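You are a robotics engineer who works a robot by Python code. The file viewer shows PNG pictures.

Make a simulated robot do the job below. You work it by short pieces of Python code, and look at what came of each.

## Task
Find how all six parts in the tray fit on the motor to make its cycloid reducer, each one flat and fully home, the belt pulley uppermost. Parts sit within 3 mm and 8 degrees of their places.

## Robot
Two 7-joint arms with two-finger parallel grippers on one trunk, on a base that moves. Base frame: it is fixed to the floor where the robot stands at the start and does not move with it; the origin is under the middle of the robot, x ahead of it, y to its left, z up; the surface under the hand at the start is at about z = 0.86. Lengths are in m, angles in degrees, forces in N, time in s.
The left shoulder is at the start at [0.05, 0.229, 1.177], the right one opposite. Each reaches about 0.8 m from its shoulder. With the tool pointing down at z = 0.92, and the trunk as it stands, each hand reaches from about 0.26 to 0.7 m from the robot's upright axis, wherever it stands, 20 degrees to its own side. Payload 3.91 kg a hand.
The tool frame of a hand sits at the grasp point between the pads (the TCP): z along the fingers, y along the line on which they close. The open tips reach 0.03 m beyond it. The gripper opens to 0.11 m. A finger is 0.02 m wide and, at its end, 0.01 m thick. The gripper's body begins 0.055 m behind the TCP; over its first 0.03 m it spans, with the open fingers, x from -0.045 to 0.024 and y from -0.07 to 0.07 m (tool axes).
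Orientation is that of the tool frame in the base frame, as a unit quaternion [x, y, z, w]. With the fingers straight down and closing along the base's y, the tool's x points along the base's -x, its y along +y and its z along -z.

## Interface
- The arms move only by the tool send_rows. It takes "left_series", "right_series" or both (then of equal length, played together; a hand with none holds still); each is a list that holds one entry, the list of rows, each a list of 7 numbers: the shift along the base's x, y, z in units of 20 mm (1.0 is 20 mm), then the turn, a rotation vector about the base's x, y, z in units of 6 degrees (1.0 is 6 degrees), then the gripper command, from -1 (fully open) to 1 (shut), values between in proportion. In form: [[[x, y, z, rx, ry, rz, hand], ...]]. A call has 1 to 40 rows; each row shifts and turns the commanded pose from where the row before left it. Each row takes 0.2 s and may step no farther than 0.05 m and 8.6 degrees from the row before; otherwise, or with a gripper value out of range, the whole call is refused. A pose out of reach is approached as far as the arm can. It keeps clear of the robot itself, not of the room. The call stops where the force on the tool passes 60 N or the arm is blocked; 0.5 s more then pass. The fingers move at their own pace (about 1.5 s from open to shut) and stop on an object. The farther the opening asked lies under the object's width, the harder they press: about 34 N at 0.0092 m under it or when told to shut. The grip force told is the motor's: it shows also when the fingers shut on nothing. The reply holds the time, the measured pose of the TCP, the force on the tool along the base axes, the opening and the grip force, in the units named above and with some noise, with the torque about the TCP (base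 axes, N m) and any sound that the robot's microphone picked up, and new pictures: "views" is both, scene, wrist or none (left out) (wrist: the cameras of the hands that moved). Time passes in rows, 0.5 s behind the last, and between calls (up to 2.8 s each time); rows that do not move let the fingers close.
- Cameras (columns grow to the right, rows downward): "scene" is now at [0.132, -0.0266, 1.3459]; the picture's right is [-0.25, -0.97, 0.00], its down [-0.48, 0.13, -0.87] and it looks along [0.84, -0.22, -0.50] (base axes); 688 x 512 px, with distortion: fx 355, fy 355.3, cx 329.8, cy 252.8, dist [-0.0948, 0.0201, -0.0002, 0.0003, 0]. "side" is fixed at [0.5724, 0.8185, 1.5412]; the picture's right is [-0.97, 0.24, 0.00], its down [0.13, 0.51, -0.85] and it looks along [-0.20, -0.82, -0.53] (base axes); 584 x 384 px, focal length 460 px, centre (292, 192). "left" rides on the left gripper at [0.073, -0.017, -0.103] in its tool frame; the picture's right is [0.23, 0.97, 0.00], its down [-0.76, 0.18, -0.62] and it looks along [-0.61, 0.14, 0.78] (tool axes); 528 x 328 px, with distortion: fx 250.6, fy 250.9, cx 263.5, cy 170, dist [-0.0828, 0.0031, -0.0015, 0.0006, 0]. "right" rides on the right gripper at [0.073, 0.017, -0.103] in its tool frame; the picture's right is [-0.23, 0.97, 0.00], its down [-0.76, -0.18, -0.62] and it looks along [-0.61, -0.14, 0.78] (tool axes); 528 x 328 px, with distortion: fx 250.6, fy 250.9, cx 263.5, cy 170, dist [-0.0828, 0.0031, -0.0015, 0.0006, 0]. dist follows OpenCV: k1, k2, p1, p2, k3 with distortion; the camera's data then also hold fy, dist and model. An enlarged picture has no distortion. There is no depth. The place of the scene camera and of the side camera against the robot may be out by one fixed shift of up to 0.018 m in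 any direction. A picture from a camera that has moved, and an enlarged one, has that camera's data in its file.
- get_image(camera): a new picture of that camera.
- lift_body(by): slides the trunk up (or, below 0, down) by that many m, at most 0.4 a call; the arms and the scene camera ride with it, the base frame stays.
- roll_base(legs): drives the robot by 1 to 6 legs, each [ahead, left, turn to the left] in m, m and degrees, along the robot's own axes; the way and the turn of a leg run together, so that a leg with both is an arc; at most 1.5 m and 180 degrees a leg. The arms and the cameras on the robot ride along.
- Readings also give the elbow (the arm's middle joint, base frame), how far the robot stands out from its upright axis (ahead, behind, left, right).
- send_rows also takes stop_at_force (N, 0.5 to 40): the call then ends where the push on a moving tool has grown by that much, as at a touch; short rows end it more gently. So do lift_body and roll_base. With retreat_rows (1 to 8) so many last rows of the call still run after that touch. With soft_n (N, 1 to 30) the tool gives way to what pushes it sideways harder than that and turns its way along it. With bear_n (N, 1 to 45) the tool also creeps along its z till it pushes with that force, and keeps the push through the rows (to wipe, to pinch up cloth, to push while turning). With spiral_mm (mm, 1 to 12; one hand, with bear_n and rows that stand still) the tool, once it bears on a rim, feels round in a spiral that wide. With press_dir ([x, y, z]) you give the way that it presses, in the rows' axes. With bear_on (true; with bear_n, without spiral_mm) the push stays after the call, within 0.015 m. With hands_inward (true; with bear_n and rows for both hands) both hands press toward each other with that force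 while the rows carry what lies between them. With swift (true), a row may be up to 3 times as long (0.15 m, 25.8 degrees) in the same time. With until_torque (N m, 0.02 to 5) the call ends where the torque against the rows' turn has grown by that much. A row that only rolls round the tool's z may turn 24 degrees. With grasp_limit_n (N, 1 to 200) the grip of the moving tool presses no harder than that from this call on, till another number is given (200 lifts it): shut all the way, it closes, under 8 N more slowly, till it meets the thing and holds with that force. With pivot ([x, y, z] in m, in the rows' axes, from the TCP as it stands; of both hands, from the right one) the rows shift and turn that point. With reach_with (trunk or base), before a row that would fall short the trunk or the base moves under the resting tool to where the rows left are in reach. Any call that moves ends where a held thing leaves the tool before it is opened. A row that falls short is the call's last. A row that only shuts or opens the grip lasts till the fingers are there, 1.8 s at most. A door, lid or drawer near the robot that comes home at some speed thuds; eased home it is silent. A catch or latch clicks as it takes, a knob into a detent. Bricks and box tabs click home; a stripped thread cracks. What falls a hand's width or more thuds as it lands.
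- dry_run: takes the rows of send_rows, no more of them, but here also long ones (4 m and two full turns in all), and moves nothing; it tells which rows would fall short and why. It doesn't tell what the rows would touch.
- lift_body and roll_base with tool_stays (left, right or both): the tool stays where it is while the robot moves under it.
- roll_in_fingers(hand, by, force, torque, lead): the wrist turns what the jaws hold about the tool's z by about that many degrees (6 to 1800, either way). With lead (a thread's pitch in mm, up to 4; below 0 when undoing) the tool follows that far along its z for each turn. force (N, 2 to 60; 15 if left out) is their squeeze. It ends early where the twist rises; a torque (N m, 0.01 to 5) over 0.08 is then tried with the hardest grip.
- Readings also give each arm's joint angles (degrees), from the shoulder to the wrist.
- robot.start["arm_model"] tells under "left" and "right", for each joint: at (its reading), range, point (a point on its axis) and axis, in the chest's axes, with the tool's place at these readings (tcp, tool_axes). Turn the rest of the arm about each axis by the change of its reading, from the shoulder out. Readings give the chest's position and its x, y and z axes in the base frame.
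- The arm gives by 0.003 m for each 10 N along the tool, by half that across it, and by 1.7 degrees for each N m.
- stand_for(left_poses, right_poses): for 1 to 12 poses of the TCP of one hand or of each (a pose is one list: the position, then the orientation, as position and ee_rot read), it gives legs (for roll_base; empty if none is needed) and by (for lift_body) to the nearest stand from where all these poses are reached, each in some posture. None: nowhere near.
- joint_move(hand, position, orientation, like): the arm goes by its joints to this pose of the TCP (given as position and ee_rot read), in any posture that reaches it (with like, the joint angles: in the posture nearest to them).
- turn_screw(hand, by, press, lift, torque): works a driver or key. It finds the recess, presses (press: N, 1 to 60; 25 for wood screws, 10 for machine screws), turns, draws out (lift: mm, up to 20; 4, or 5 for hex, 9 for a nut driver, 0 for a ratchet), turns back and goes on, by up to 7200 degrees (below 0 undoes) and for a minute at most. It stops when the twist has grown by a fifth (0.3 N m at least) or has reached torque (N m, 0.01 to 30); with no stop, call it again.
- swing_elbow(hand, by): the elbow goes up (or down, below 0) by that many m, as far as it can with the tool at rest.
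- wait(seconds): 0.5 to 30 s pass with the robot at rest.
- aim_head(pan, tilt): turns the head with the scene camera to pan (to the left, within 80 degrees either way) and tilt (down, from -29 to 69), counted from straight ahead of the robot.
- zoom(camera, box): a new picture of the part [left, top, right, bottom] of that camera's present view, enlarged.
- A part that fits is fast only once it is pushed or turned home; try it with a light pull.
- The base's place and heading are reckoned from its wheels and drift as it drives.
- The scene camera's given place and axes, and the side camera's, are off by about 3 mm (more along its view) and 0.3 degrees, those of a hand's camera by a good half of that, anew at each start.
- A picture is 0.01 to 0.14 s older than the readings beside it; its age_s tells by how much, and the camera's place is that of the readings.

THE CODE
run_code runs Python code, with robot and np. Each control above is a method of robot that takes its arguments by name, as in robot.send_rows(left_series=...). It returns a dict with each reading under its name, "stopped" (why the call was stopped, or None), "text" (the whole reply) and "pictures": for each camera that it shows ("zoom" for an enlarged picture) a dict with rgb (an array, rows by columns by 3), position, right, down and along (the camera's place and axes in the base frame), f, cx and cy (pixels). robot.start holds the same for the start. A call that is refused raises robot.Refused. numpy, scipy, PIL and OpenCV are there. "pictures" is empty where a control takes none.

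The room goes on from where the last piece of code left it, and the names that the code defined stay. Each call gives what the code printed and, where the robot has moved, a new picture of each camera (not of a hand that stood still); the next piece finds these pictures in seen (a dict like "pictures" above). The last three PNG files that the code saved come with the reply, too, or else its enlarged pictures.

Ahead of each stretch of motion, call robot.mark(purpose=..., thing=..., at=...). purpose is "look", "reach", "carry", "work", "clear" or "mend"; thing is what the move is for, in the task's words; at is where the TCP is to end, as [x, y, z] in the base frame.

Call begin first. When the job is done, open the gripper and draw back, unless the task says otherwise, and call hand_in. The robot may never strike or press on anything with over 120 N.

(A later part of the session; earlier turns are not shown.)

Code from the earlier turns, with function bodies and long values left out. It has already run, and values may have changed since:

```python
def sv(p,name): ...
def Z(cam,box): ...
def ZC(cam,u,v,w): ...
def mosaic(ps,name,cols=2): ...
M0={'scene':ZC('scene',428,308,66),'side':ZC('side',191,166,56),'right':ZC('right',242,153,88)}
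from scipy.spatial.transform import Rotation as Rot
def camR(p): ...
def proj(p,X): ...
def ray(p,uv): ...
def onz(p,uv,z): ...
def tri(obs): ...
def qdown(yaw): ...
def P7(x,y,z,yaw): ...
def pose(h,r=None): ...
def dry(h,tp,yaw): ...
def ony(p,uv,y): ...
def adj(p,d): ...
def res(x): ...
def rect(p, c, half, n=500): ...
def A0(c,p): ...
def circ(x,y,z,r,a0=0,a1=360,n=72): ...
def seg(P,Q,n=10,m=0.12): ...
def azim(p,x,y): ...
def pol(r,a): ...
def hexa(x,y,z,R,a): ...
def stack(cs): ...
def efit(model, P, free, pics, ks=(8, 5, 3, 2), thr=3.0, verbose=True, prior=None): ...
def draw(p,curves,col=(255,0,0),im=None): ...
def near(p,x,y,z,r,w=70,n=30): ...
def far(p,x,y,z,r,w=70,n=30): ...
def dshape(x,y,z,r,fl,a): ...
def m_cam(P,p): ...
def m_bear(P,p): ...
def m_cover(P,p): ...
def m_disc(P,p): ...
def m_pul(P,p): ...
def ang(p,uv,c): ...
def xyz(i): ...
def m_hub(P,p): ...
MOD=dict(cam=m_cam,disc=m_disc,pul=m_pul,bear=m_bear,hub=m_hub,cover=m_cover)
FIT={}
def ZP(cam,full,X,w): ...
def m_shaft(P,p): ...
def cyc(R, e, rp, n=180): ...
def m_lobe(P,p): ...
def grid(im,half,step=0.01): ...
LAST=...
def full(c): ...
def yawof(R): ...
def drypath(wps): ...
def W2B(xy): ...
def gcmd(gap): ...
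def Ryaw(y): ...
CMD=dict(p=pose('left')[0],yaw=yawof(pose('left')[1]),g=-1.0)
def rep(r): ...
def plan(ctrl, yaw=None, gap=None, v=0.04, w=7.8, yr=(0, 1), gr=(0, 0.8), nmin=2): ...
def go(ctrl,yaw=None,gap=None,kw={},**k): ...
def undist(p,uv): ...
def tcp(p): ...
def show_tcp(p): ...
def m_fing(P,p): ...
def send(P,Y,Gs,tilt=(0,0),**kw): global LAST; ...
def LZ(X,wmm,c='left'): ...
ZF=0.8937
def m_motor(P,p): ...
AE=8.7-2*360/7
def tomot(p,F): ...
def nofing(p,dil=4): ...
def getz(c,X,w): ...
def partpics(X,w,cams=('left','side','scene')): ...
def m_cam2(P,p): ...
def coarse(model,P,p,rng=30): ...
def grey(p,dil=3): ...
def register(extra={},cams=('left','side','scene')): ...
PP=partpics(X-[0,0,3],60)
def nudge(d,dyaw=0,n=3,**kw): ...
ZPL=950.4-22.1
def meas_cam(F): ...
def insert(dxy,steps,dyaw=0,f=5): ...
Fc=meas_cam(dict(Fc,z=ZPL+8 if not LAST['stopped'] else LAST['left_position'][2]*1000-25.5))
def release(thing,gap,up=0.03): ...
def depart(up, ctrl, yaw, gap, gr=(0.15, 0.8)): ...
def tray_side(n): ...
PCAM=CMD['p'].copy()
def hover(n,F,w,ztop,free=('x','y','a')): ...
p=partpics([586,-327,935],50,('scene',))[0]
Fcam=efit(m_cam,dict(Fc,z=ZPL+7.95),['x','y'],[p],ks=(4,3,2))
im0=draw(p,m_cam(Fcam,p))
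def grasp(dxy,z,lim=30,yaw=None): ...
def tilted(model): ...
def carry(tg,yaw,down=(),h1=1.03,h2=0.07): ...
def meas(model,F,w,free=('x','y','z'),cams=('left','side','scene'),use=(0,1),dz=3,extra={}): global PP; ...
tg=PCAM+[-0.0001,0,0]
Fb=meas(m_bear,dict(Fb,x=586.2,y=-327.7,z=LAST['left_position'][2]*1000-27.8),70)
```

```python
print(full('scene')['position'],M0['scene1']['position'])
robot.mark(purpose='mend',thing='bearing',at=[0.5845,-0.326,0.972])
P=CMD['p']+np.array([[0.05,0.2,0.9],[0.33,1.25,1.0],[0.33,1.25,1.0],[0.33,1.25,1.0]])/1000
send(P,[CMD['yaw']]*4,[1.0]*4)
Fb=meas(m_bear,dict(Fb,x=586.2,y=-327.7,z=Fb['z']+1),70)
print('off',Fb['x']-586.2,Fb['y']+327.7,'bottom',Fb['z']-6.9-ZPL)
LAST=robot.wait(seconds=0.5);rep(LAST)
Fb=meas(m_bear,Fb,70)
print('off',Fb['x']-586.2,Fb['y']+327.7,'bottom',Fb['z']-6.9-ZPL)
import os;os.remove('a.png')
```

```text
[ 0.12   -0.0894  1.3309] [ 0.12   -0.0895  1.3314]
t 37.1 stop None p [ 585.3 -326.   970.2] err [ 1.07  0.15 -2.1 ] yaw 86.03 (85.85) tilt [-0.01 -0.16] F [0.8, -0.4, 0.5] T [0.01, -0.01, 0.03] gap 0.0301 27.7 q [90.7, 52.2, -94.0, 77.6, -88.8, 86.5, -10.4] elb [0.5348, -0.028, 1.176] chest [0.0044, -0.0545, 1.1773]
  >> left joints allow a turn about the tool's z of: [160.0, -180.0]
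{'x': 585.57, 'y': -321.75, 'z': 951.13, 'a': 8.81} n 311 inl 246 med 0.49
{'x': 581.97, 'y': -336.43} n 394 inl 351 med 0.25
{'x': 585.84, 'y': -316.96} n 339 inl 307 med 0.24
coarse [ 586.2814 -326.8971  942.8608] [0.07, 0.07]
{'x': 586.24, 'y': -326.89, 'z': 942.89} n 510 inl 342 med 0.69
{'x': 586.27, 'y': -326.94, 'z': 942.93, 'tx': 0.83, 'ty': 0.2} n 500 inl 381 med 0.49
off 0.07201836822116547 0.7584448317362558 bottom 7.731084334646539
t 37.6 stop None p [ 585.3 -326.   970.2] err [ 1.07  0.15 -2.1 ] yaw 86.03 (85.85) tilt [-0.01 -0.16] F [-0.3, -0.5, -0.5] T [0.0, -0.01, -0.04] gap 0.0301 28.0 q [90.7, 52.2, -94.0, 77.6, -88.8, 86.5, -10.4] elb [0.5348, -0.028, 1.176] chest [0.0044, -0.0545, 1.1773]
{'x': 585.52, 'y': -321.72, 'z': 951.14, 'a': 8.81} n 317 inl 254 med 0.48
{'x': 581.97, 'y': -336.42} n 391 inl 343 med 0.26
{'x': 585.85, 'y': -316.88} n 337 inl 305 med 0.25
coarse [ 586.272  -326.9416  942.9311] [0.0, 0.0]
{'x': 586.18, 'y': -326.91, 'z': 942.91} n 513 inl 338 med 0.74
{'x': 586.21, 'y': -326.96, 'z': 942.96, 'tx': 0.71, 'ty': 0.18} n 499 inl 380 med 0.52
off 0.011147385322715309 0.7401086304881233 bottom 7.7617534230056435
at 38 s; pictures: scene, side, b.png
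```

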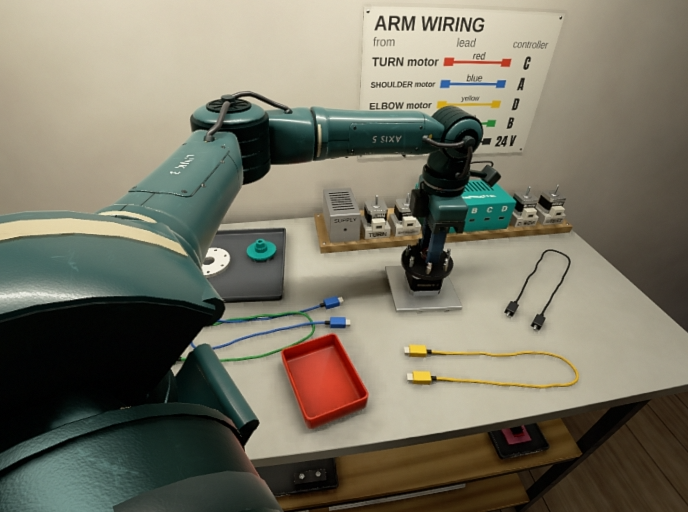

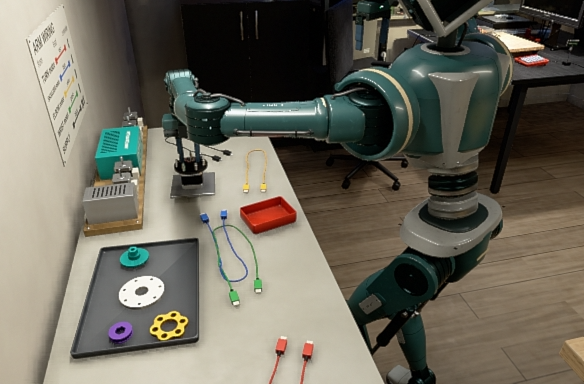

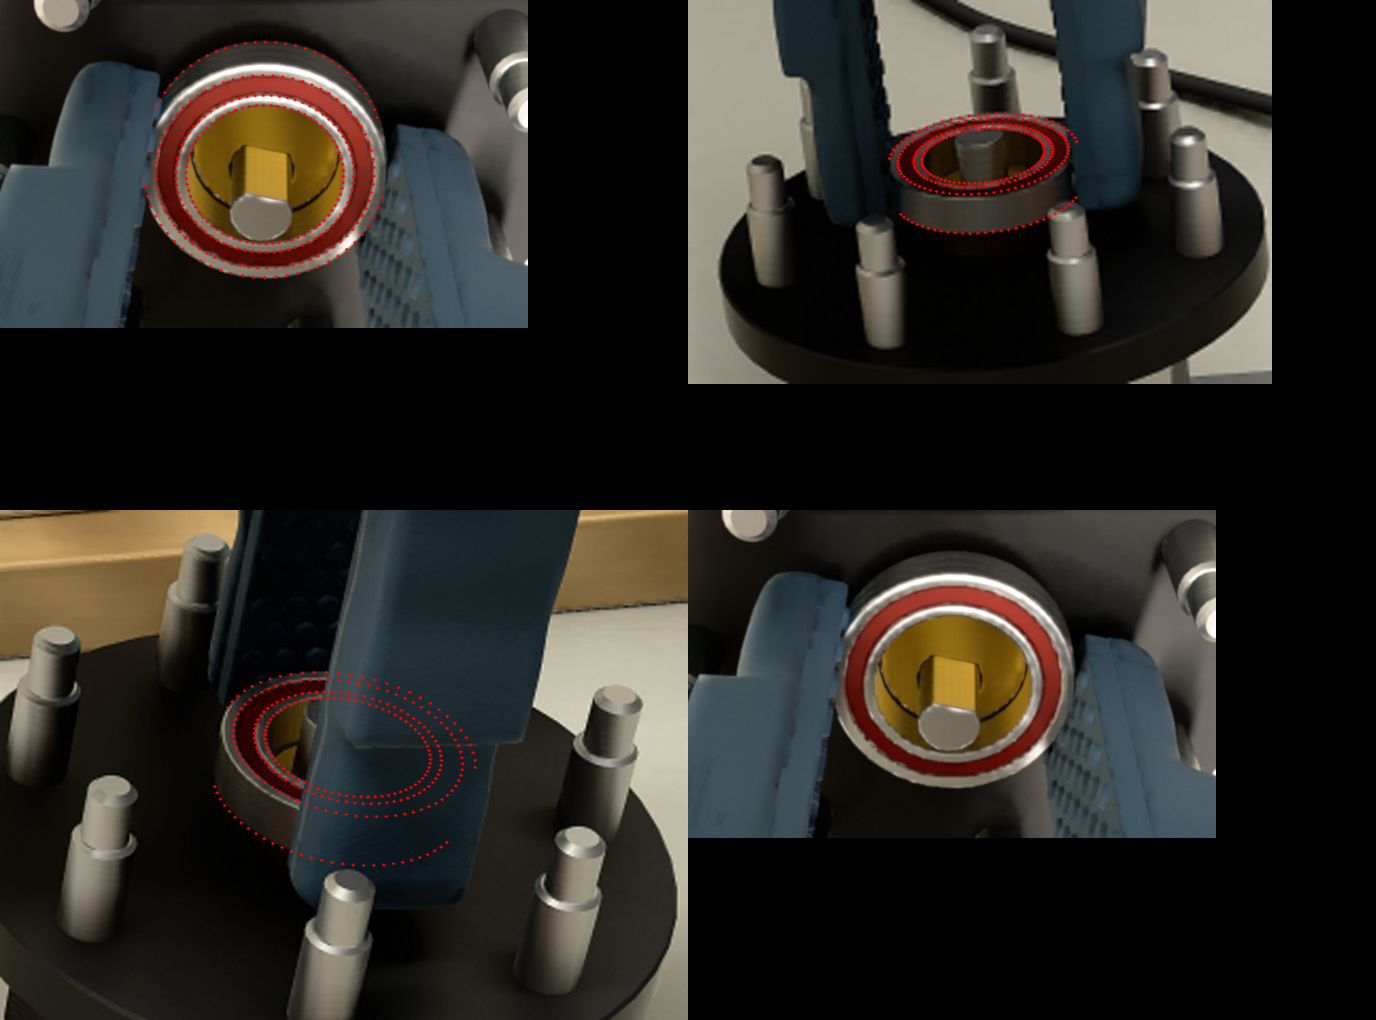

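```python
def step(d,dyaw=0,n=2):
    return send([CMD['p']+np.array(d)/1000]*n,[CMD['yaw']+dyaw]*n,[CMD['g']]*n)
step([0,-0.65,0.15])
Fb=meas(m_bear,Fb,70)
print('off',Fb['x']-586.2,Fb['y']+327.7,'bottom',Fb['z']-6.9-ZPL);os.remove('a.png')
```

```text
t 38.1 stop None p [ 585.2 -326.   970.2] err [ 0.97  0.8  -2.25] yaw 86.03 (85.85) tilt [ 0.08 -0.08] F [-0.4, 0.0, -0.8] T [-0.04, -0.01, 0.02] gap 0.0301 27.6 q [90.7, 52.2, -94.0, 77.6, -88.8, 86.5, -10.3] elb [0.5348, -0.028, 1.176] chest [0.0044, -0.0545, 1.1773]
  >> left joints allow a turn about the tool's z of: [160.0, -180.0]
{'x': 585.58, 'y': -321.69, 'z': 951.17, 'a': 8.81} n 314 inl 259 med 0.46
{'x': 581.97, 'y': -336.43} n 394 inl 347 med 0.37
{'x': 585.85, 'y': -316.88} n 343 inl 314 med 0.25
coarse [ 586.2146 -326.876   942.8153] [0.02, 0.02]
{'x': 586.14, 'y': -326.93, 'z': 942.88} n 513 inl 340 med 0.7
{'x': 586.19, 'y': -326.99, 'z': 942.94, 'tx': 0.73, 'ty': 0.28} n 498 inl 388 med 0.53
off -0.011268958312257382 0.7111517158654692 bottom 7.7366517026356405
at 38 s; pictures: scene, side, b.png
```

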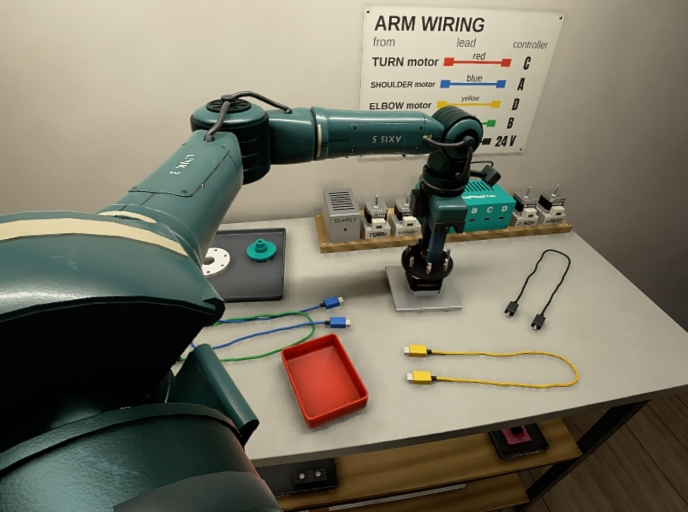

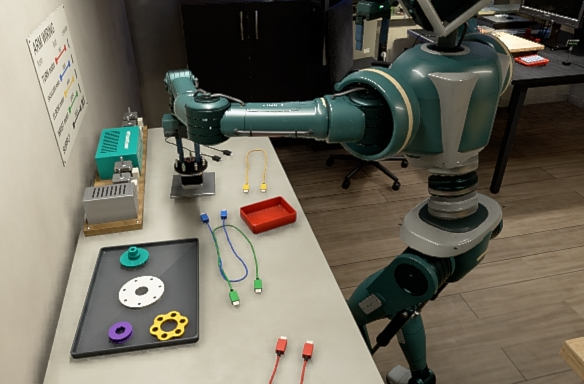

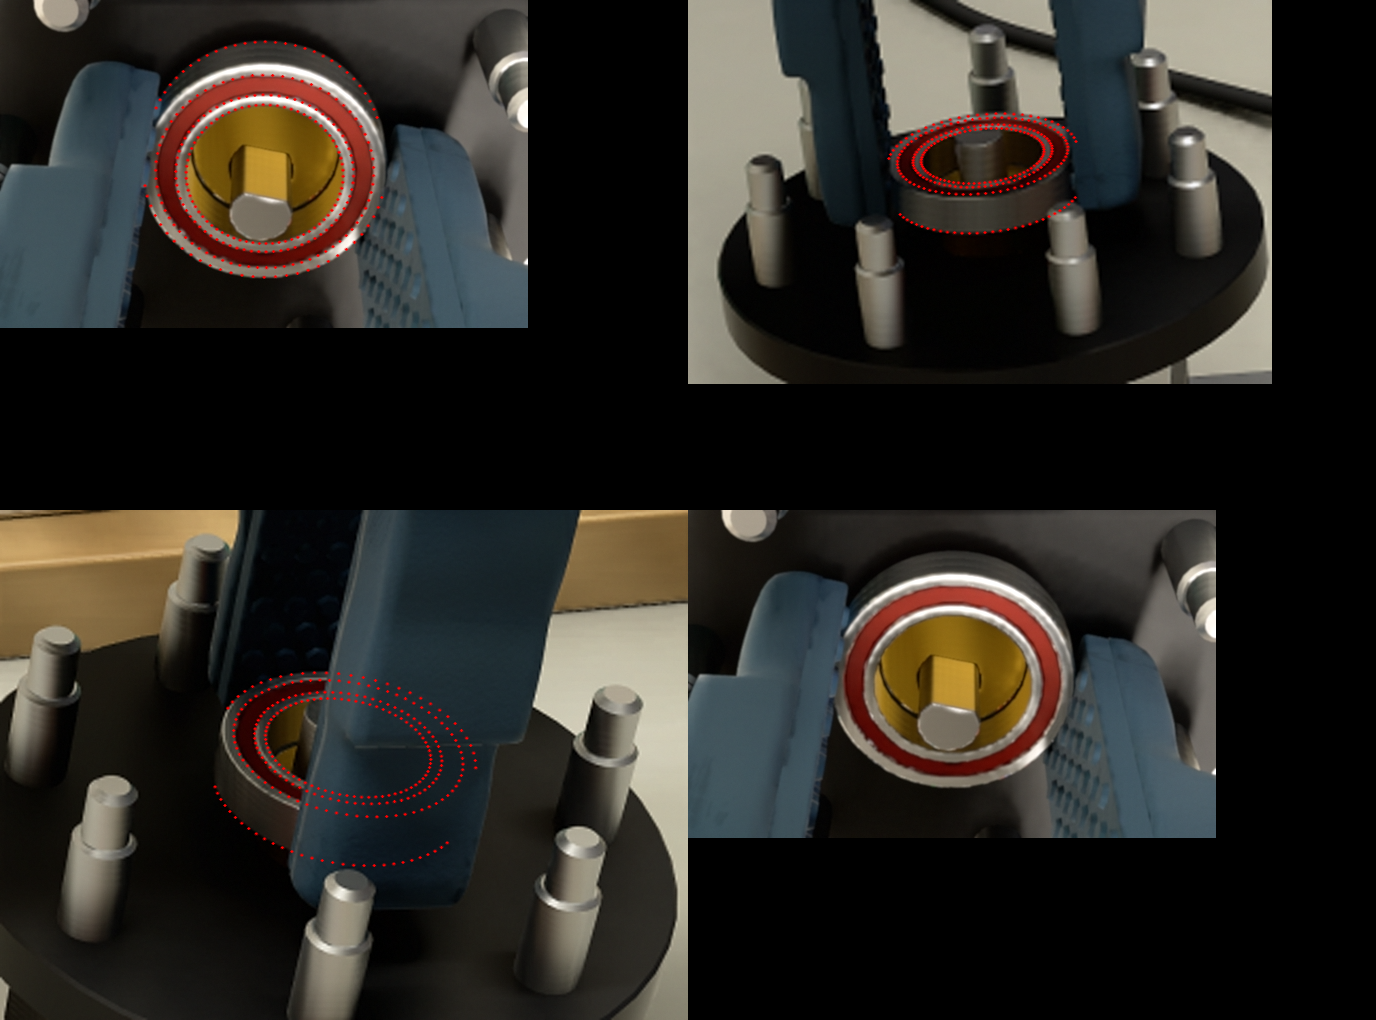

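```python
P=CMD['p']+np.array([[0,-0.2,-0.3],[0,-0.2,-0.8],[0,-0.2,-1.3],[0,-0.2,-1.3]])/1000
send(P,[CMD['yaw']]*4,[1.0]*4)
Fb=meas(m_bear,Fb,70)
print('off',Fb['x']-586.2,Fb['y']+327.7,'bottom',Fb['z']-6.9-ZPL);os.remove('a.png')
```

```text
t 39.0 stop None p [ 585.6 -326.   968.8] err [ 1.37  1.   -2.35] yaw 85.87 (85.85) tilt [ 0.08 -0.08] F [0.4, 0.9, 0.8] T [0.0, 0.02, 0.01] gap 0.0301 27.5 q [90.5, 52.0, -94.1, 77.4, -88.9, 86.4, -10.4] elb [0.532, -0.0298, 1.1759] chest [0.0044, -0.0544, 1.1773]
  >> left joints allow a turn about the tool's z of: [160.0, -180.0]
{'x': 585.09, 'y': -321.02, 'z': 950.1, 'a': 8.74} n 302 inl 237 med 0.48
{'x': 581.97, 'y': -336.43} n 391 inl 336 med 0.5
{'x': 585.84, 'y': -316.91} n 353 inl 317 med 0.25
coarse [ 586.0264 -327.845   941.7242] [0.1, 0.1]
{'x': 585.99, 'y': -327.92, 'z': 941.83} n 499 inl 322 med 0.7
{'x': 586.01, 'y': -327.95, 'z': 941.88, 'tx': 0.71, 'ty': 0.23} n 491 inl 374 med 0.5
off -0.18690125734804042 -0.2501625752030918 bottom 6.682477096721982
at 39 s; pictures: scene, side, b.png
```

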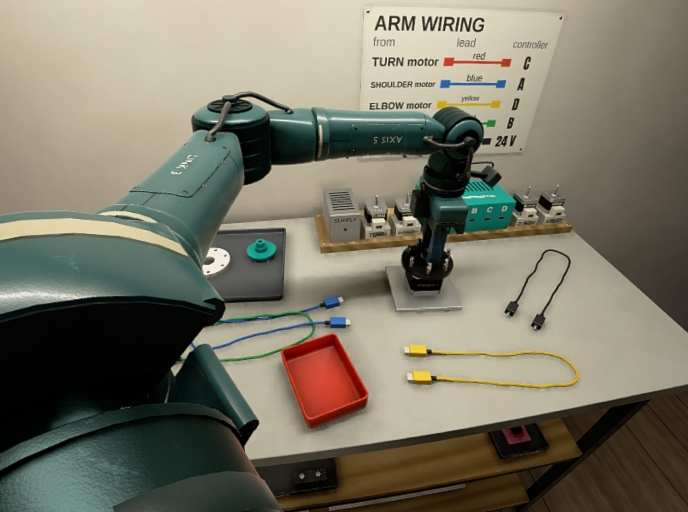

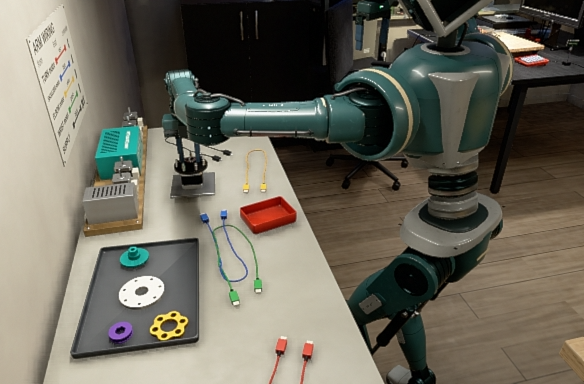

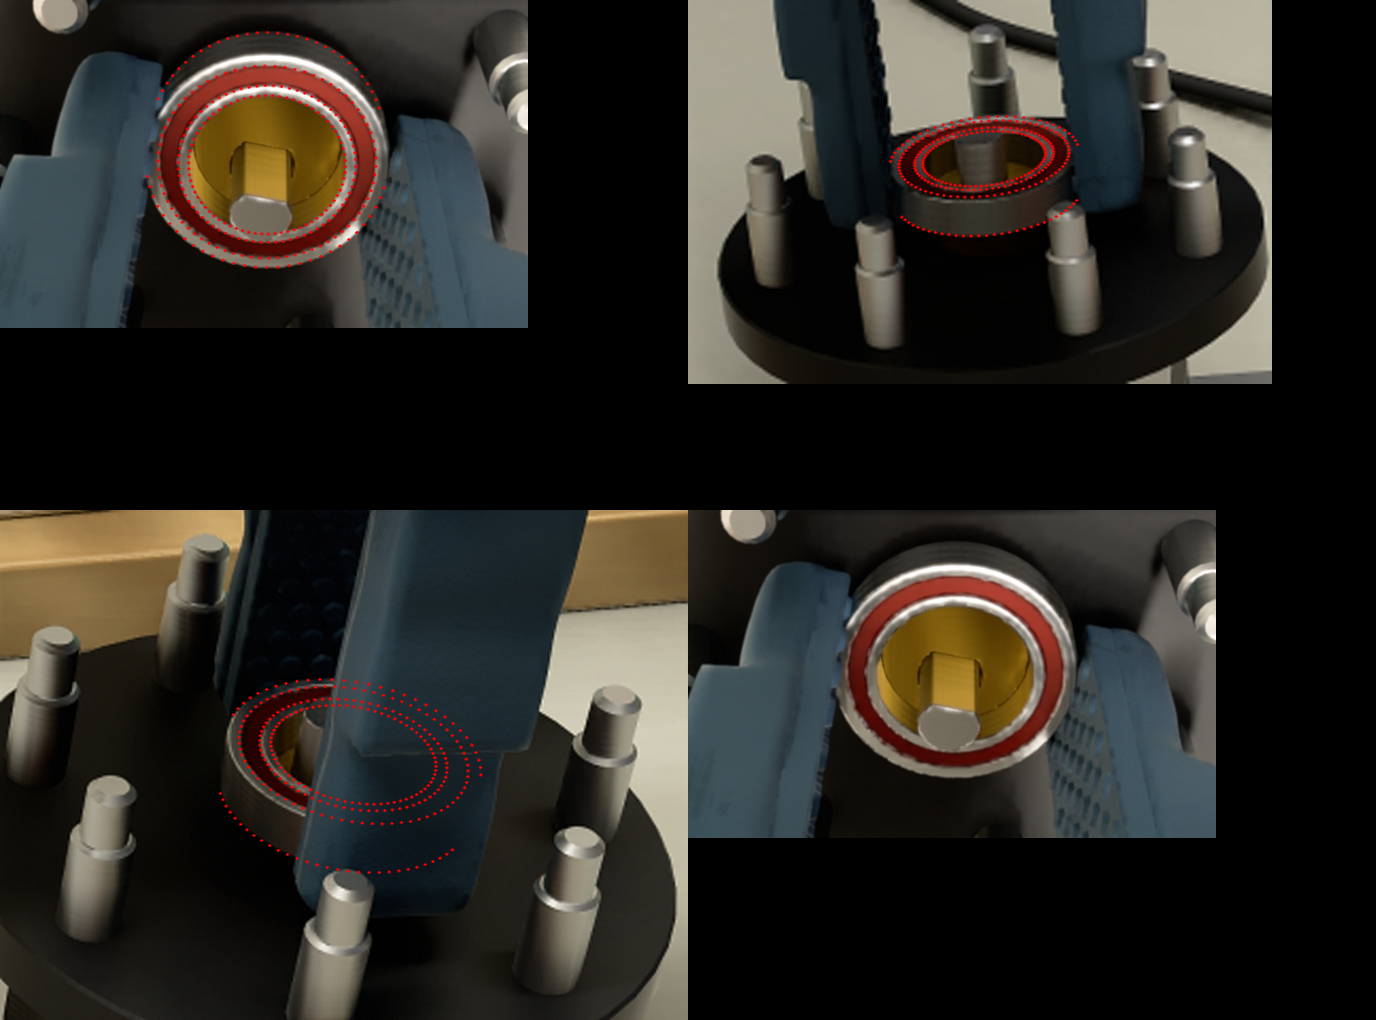

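```python
robot.mark(purpose='work',thing='bearing',at=[0.585,-0.326,0.9625])
insert([0.1,0.15],[2.2,2.2,2,1.4,0],f=8)
Fb=meas(m_bear,dict(Fb,z=ZPL+7.2),70)
print('off',Fb['x']-586.2,Fb['y']+327.7,'bottom',Fb['z']-6.9-ZPL,CMD);os.remove('a.png')
```

```text
t 40.2 stop None p [ 585.4 -325.3  962.6] err [ 1.07  1.55 -0.75] yaw 86.03 (85.85) tilt [ 0.16 -0.17] F [0.2, 1.0, 1.7] T [-0.01, 0.01, -0.02] gap 0.0301 28.0 q [89.8, 52.0, -94.2, 77.2, -89.2, 85.6, -10.5] elb [0.5321, -0.0297, 1.1755] chest [0.0042, -0.0543, 1.1773]
  >> left joints allow a turn about the tool's z of: [160.0, -180.0]
{'x': 584.91, 'y': -320.97, 'z': 950.45, 'a': 8.67} n 288 inl 232 med 0.49
{'x': 581.96, 'y': -336.42} n 371 inl 324 med 0.27
{'x': 585.76, 'y': -316.91} n 345 inl 307 med 0.25
coarse [ 586.643  -327.8988  935.0357] [0.1, 0.1]
{'x': 586.59, 'y': -327.84, 'z': 935.1} n 447 inl 333 med 0.58
{'x': 586.59, 'y': -327.82, 'z': 935.07, 'tx': 0.42, 'ty': 0.12} n 445 inl 335 med 0.5
off 0.3865493479339648 -0.1197532702556714 bottom -0.13208073331122705 {'p': array([ 0.5843, -0.3269,  0.9634]), 'yaw': 85.85, 'g': 1.0}
at 40 s; pictures: scene, left, side, b.png
```

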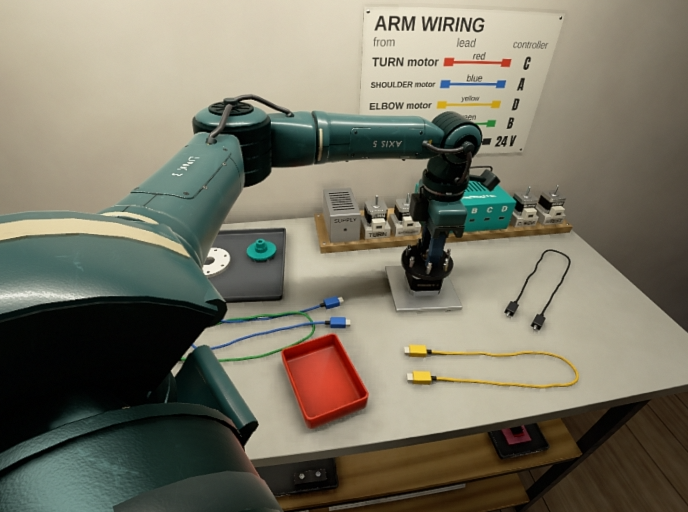

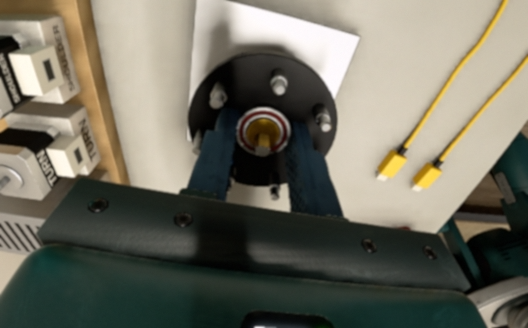

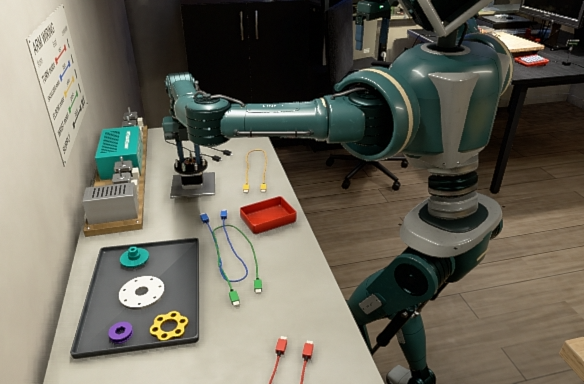

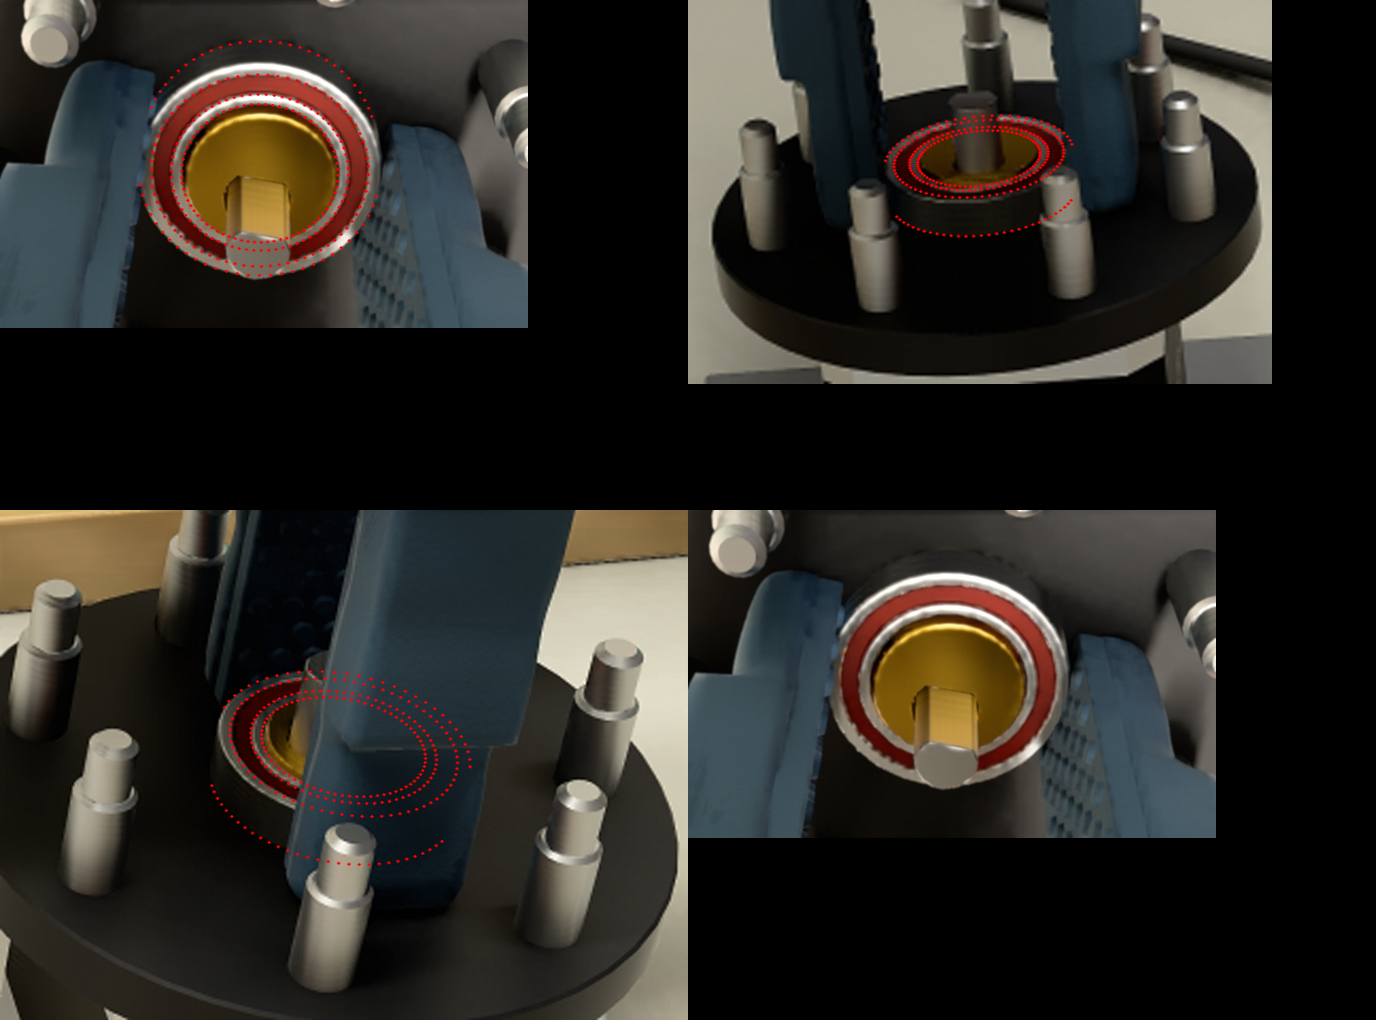

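```python
CMD['p']=CMD['p']+np.array([-0.57,2.67,-2.1])/1000;print(CMD)
Fd=tray_side('disc')
assert abs(Fd['x']-656.3)<2 and abs(Fd['y']-180.3)<2
release('bearing',0.0365)
assert LAST['left_finger_gap']>0.034
c=W2B([Fd['x'],Fd['y']])+[-3.1,2.2]+pol(5,280.75);tg=np.array([*c/1000,0.910]);print(tg)
robot.mark(purpose='reach',thing='cycloid disc',at=[float(tg[0]+0.001),float(tg[1]-0.002),0.895])
depart(0.027,[[*CMD['p'][:2],1.05],[*tg[:2],1.04],tg],100.6,0.075)
def m_disc2(P,p): return m_disc(P,p)+m_lobe(dict(P,al=P['a']),p)
MOD['disc']=m_disc2
DISC=dict(FIT['disc'][0],RR=36.15,e=3.0,rp=4.5,a=10.75,ri=16.32,rh=5.92,R=25.1)
Fd,t,R=hover('disc',dict(DISC,ox=-1,oy=5),135,7.5)
```

```text
{'p': array([ 0.5838, -0.3242,  0.9613]), 'yaw': 85.85, 'g': 1.0}
{'x': 656.31, 'y': 180.18, 'a': 9.76} n 246 inl 246 med 0.22
t 40.8 stop None p [ 585.3 -325.3  962.3] err [ 1.54 -1.12  1.05] yaw 86.03 (85.85) tilt [ 0.16 -0.17] F [0.1, 0.1, 2.6] T [-0.01, 0.07, 0.01] gap 0.0361 0.0 q [89.8, 52.0, -94.2, 77.2, -89.2, 85.5, -10.5] elb [0.5321, -0.0297, 1.1755] chest [0.0042, -0.0544, 1.1773]
  >> left joints allow a turn about the tool's z of: [160.0, -180.0]
[0.6485 0.1902 0.91  ]
t 45.2 stop None p [649.2 189.5 910.1] err [ 0.7317 -0.6633  0.1   ] yaw 100.87 (100.60) tilt [-0.1   0.23] F [-0.1, 0.1, -0.2] T [0.02, -0.01, 0.01] gap 0.0743 0.1 q [98.9, 124.0, -105.8, 89.6, -95.0, 81.8, -54.1] elb [0.372, 0.2954, 1.1465] chest [0.0047, -0.0532, 1.1759]
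  >> left joints allow a turn about the tool's z of: [110.0, -230.0]
tcp [649.2889 191.252  909.9899] err [ 0.8207  1.0887 -0.0101] yaw 100.87 tilt [-0.0824  0.2053]
{'x': 649.22, 'y': 194.41, 'a': 10.79} n 426 inl 426 med 0.24
rel [ -0.0711   3.1578 -40.8   ]
{'x': 649.24, 'y': 194.36, 'a': 10.8, 'z': 869.3} n 426 inl 426 med 0.25
rel [ -0.0518   3.1129 -40.6945] a-yaw 269.9254247104942
at 45 s; pictures: scene, left, side, a.png
```

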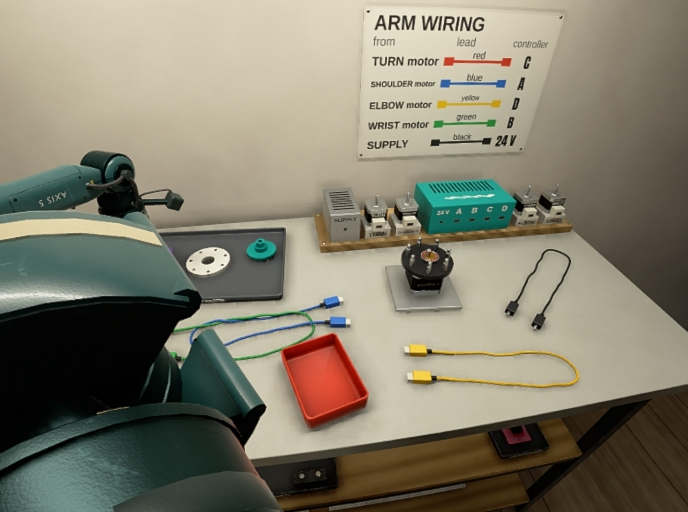

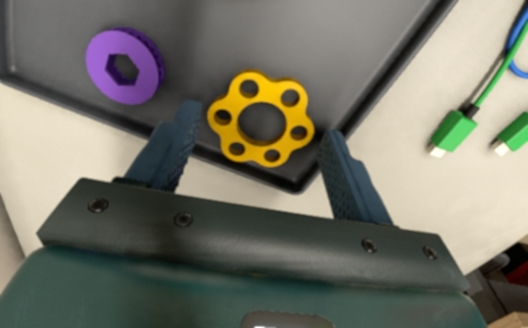

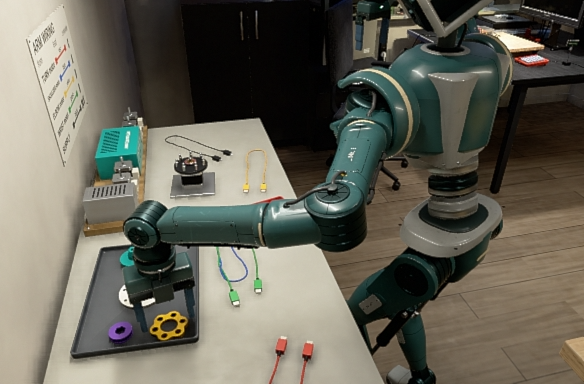

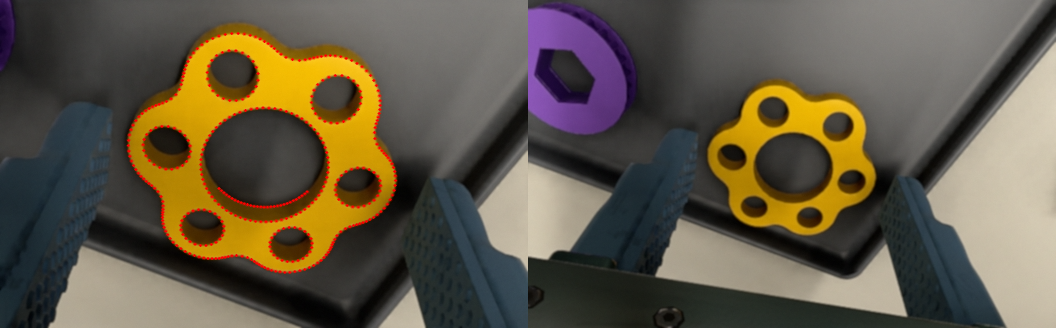

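```python
def fbox(t,yaw,g,zs,th=10,w=10):
    cs=[];u=pol(1,yaw);v=pol(1,yaw+90)
    for s in (-1,1):
        C=[np.array(t[:2])+u*a+v*s*b for a,b in ((-w,g/2),(w,g/2),(w,g/2+th),(-w,g/2+th))]
        for i in range(4):
            cs.append(seg([*C[i],zs[0]],[*C[(i+1)%4],zs[0]],14,0))
            if len(zs)>1: cs.append(seg([*C[i],zs[0]],[*C[i],zs[1]],20,0))
    return cs
ims=[draw(p,fbox([Fb['x']-0.2,Fb['y']-0.1],86,31.5,(ZPL+0.7,ZPL+24))) for p in PP]
p=getz('left',[Fd['x']-30,Fd['y']-8,870],110)
ims.append(draw(p,fbox(t[:2]*1000+[0.8,-1.8],100.87,74.3,(872.3,))))
p=getz('side',[625,170,872],70);Fs_=tray_side('disc')
ims.append(draw(p,fbox(np.array([Fs_['x'],Fs_['y']])+pol(5,279.7),99.7,74.3,(872.3,))))
register(cams=('scene','side'));P2=partpics([586,-327,935],60,('scene','side'))
Fbear=efit(m_bear,dict(Fb,z=ZPL+6.8),['x','y','z'],P2,ks=(4,3,2));ims.append(P2[0])
mosaic(ims,'a.png')
```

```text
Traceback (most recent call last):
  File "code28", line 11, in tray_side
    F=FIT[n][1];p=getz('side',[F['x'],F['y'],F['z']],130);F=efit(MOD[n],coarse(MOD[n],F,p,10),['x','y']+(['a'] if 'a' in F else []),[p],ks=(3,2));return F
                                                                        ~~~~~~^^^^^^^^^^^^^^^
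  File "code25", line 5, in coarse
    X,T=stack(model(P,p));uv=proj(p,X);t=proj(p,X+T*1e-5)-uv;t/=np.linalg.norm(t,axis=1)[:,None];H,W=im.shape[:2];best=(-1,0,0)
              ~~~~~^^^^^
  File "code36", line 10, in m_disc2
    def m_disc2(P,p): return m_disc(P,p)+m_lobe(dict(P,al=P['a']),p)
                                         ~~~~~~^^^^^^^^^^^^^^^^^^^^^
  File "code12", line 31, in m_lobe
    z,t=cyc(P['RR'],P['e'],P['rp']);w=np.exp(1j*np.radians(P['al']));z=z*w;t=t*w
            ~^^^^^^
KeyError: 'RR'
at 45 s; pictures: 301_zoom.png, 303_zoom.png, 305_zoom.png
```

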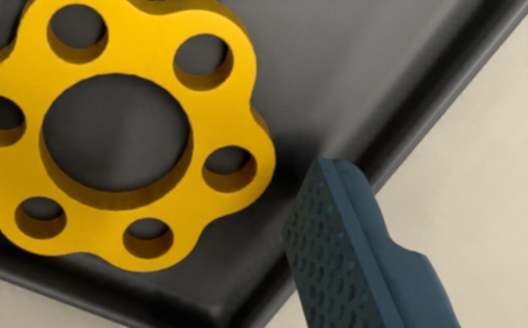

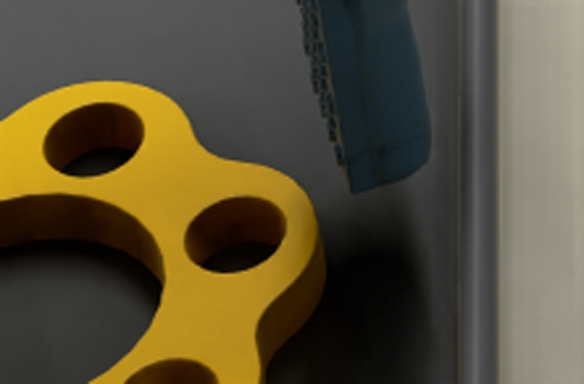

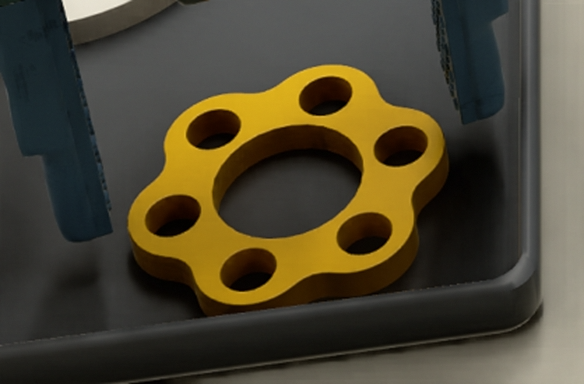

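```python
ims.append(draw(p,fbox(np.array([656.3,180.2])+pol(5,279.7),99.7,74.3,(872.3,900))))
register(cams=('scene',));P2=partpics([586,-327,935],60,('scene',))
Fbear=efit(m_bear,dict(Fb,z=ZPL+6.8),['x','y'],P2,ks=(4,3,2));ims.append(P2[0])
mosaic(ims,'a.png')
```

```text
{'x': 585.87, 'y': -316.96} n 430 inl 396 med 0.25
{'x': 586.52, 'y': -327.97} n 246 inl 232 med 0.26
at 45 s; pictures: a.png
```

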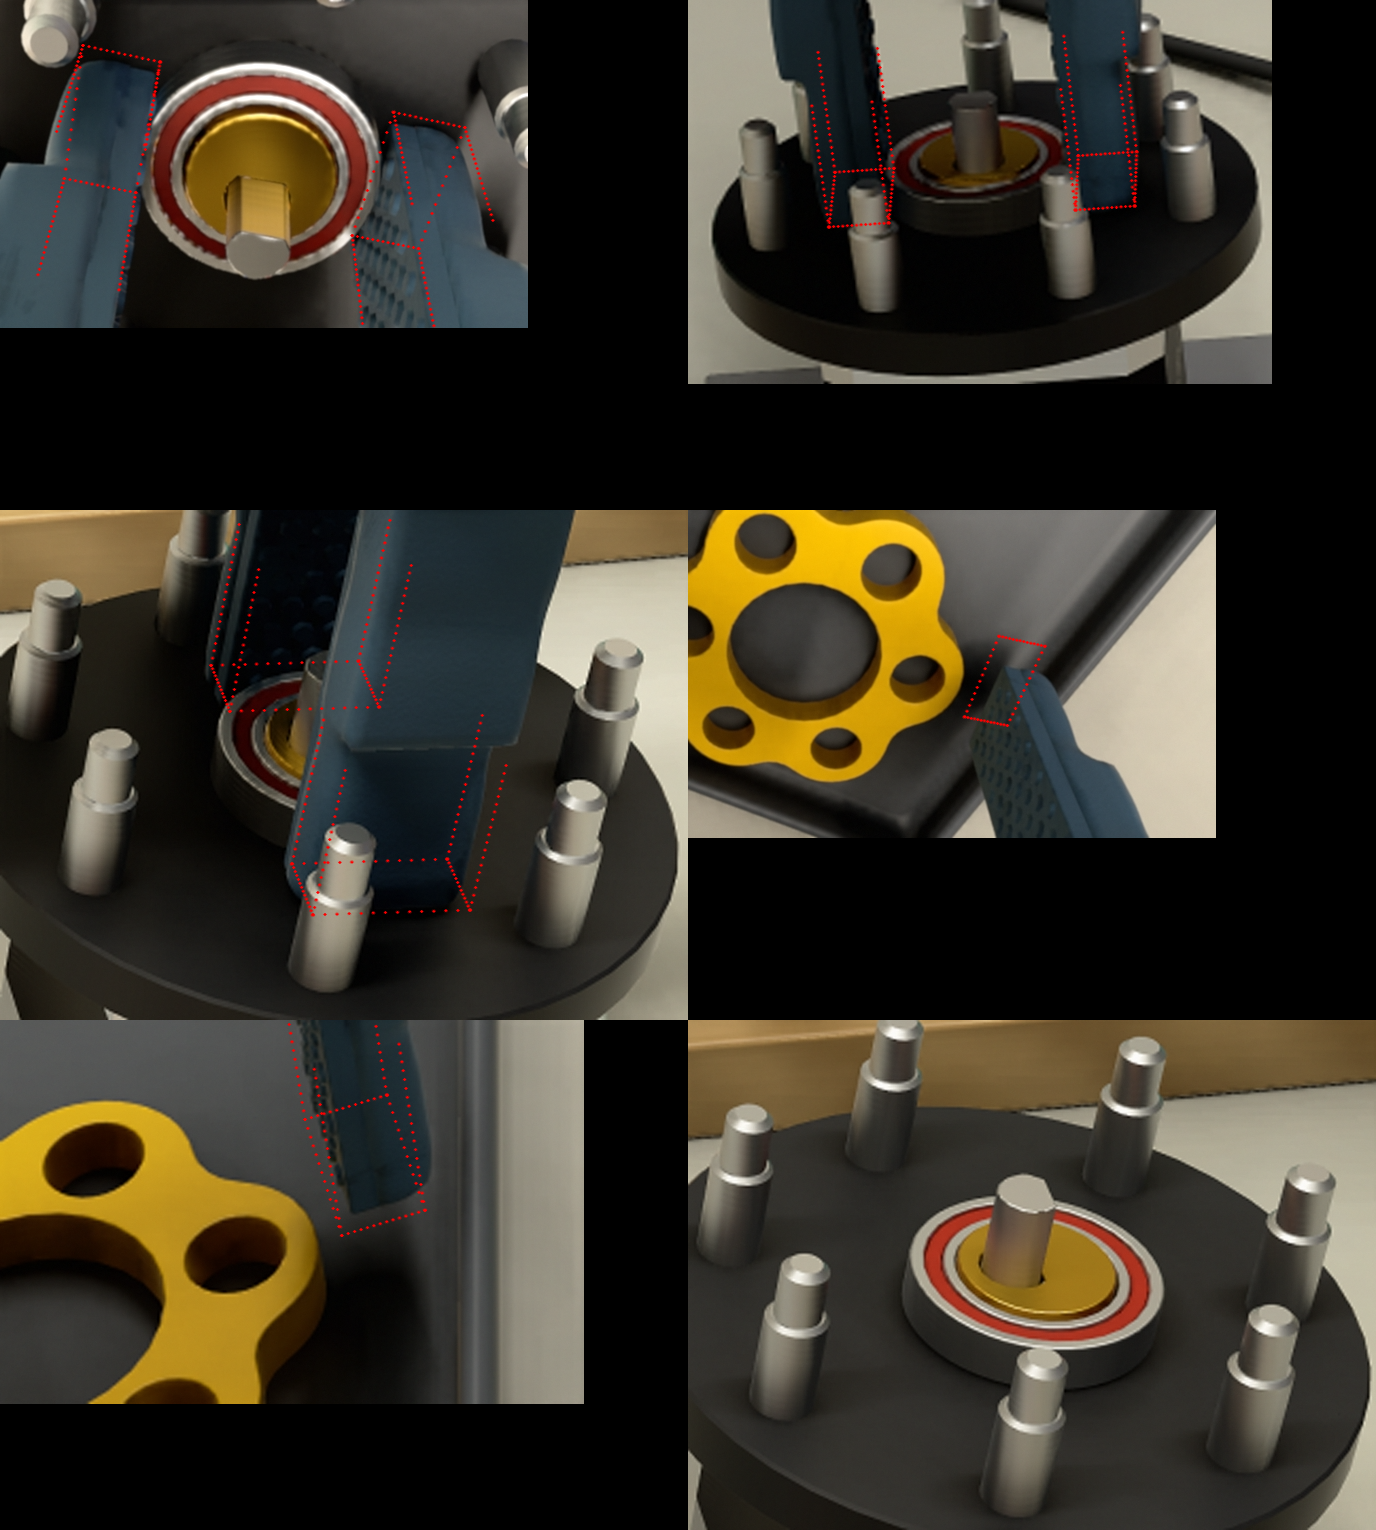

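```python
grasp([0.9,-2.5],ZF+0.0009)
Fd,t,R=hover('disc',dict(DISC,ox=-1,oy=5.5),125,7.5)
efit(tilted(m_disc2),dict(Fd,tx=0,ty=0),['x','y','z','a','tx','ty'],[getz('left',[Fd['x'],Fd['y'],Fd['z']],120)],ks=(3,2));
```

```text
t 46.8 stop None p [650.1 186.8 895. ] err [ 0.7317 -0.8633  0.4   ] yaw 100.87 (100.60) tilt [-0.02  0.16] F [-0.2, 0.5, -0.5] T [-0.01, 0.02, -0.01] gap 0.0743 0.1 q [99.1, 123.2, -108.8, 88.9, -94.9, 79.0, -53.7] elb [0.3812, 0.2941, 1.1455] chest [0.0047, -0.0532, 1.176]
  >> left joints allow a turn about the tool's z of: [110.0, -230.0]
t 47.6 stop None p [650.2 186.7 895. ] err [ 0.8317 -0.9633  0.4   ] yaw 100.87 (100.60) tilt [-0.02  0.16] F [0.0, -0.2, -0.1] T [-0.02, 0.0, -0.02] gap 0.0682 27.9 q [99.1, 123.2, -108.8, 88.9, -94.9, 79.0, -53.7] elb [0.3812, 0.2941, 1.1455] chest [0.0047, -0.0533, 1.176]
  >> left joints allow a turn about the tool's z of: [110.0, -230.0]
tcp [650.6706 186.4175 893.9352] err [ 1.3023 -1.2458 -0.6648] yaw 100.92 tilt [-0.1144  0.1454]
{'x': 649.74, 'y': 192.4, 'a': 10.79} n 426 inl 420 med 0.25
rel [ -0.9315   5.9824 -25.4   ]
{'x': 649.69, 'y': 192.5, 'a': 10.78, 'z': 868.33} n 426 inl 422 med 0.25
rel [ -0.9806   6.0801 -25.6064] a-yaw 269.85625983759957
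{'x': 649.7, 'y': 192.44, 'z': 868.48, 'a': 10.77, 'tx': -0.16, 'ty': -0.12} n 426 inl 419 med 0.25
at 48 s; pictures: scene, left, side, a.png
```

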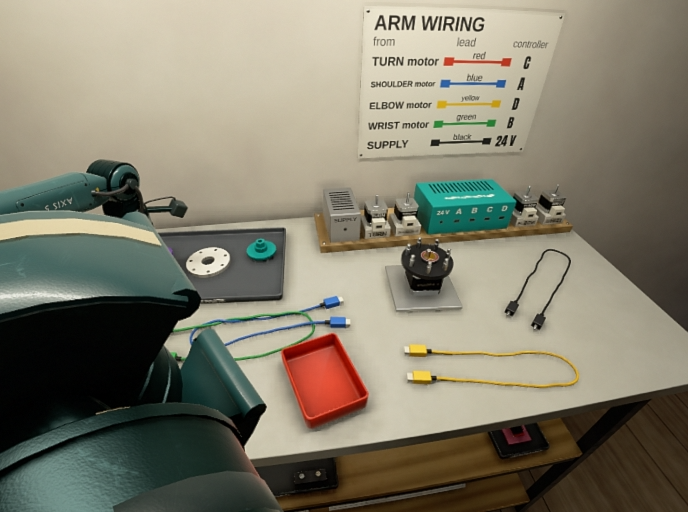

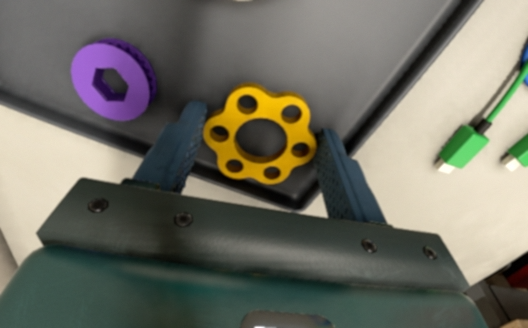

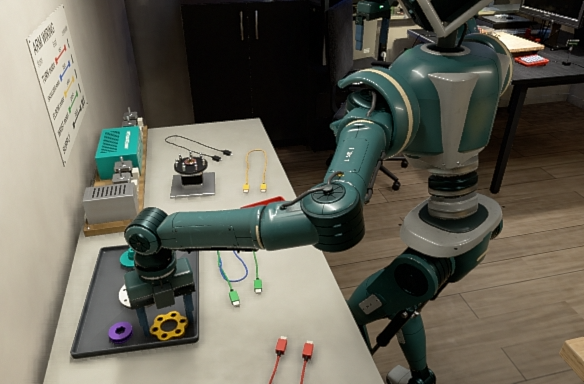

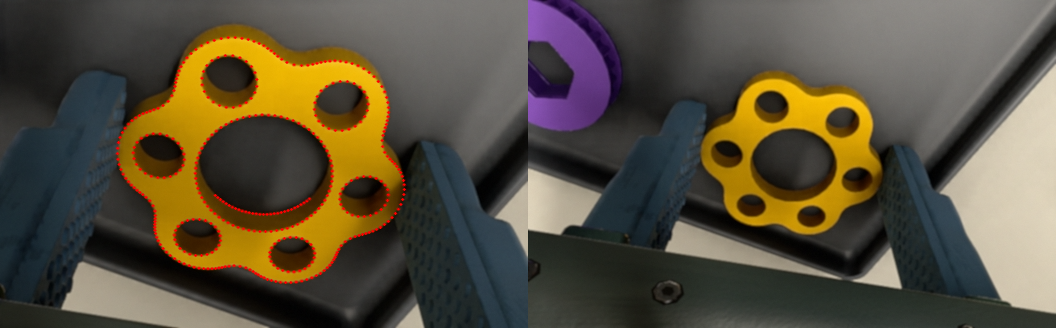

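```python
robot.mark(purpose='carry',thing='cycloid disc',at=[0.5848,-0.3316,0.963])
carry(np.array([0.58345,-0.3301,0.9875]),85.85,down=(4,3),h1=1.04)
TD=np.array([586.42,-327.8])
def pd_(F): print('off',F['x']-TD[0],F['y']-TD[1],'ang',F['a']-AE-90,'bottom',F['z']-7.55-ZPL,'K',np.array([F['x'],F['y'],F['z']])-CMD['p']*1000)
Fd=meas(m_disc2,dict(DISC,x=TD[0],y=TD[1],z=ZPL+32.5,a=AE+90),120,free=('x','y','z','a'),use=(0,1,2));pd_(Fd)
```

```text
t 51.9 stop None p [ 584.3 -330.8  988.1] err [ 0.85 -0.7   0.6 ] yaw 85.79 (85.85) tilt [-0.16  0.17] F [-0.4, 0.2, -0.6] T [0.0, -0.03, 0.0] gap 0.0682 28.3 q [92.0, 50.8, -92.8, 76.0, -88.4, 89.2, -10.6] elb [0.532, -0.0362, 1.1841] chest [0.0047, -0.0533, 1.1764]
  >> left joints allow a turn about the tool's z of: [160.0, -180.0]
{'x': 584.73, 'y': -322.28, 'z': 951.1, 'a': 8.97} n 169 inl 123 med 0.5
{'x': 581.98, 'y': -336.44} n 279 inl 245 med 0.26
{'x': 585.77, 'y': -316.86} n 230 inl 217 med 0.25
coarse [ 586.0832 -327.3756  960.4734] [0.04, 0.04, 0.04]
{'x': 586.05, 'y': -327.34, 'z': 960.58, 'a': -4.28} n 1086 inl 951 med 0.27
{'x': 586.06, 'y': -327.33, 'z': 960.59, 'a': -4.29, 'tx': 0.01, 'ty': 0.04} n 1084 inl 951 med 0.26
off -0.36195636490697325 0.46727467986164584 ang -0.12865630170612974 bottom 24.73834340263977 K [  2.608    2.7673 -26.9117]
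at 52 s; pictures: scene, left, side, a.png, b.png
```

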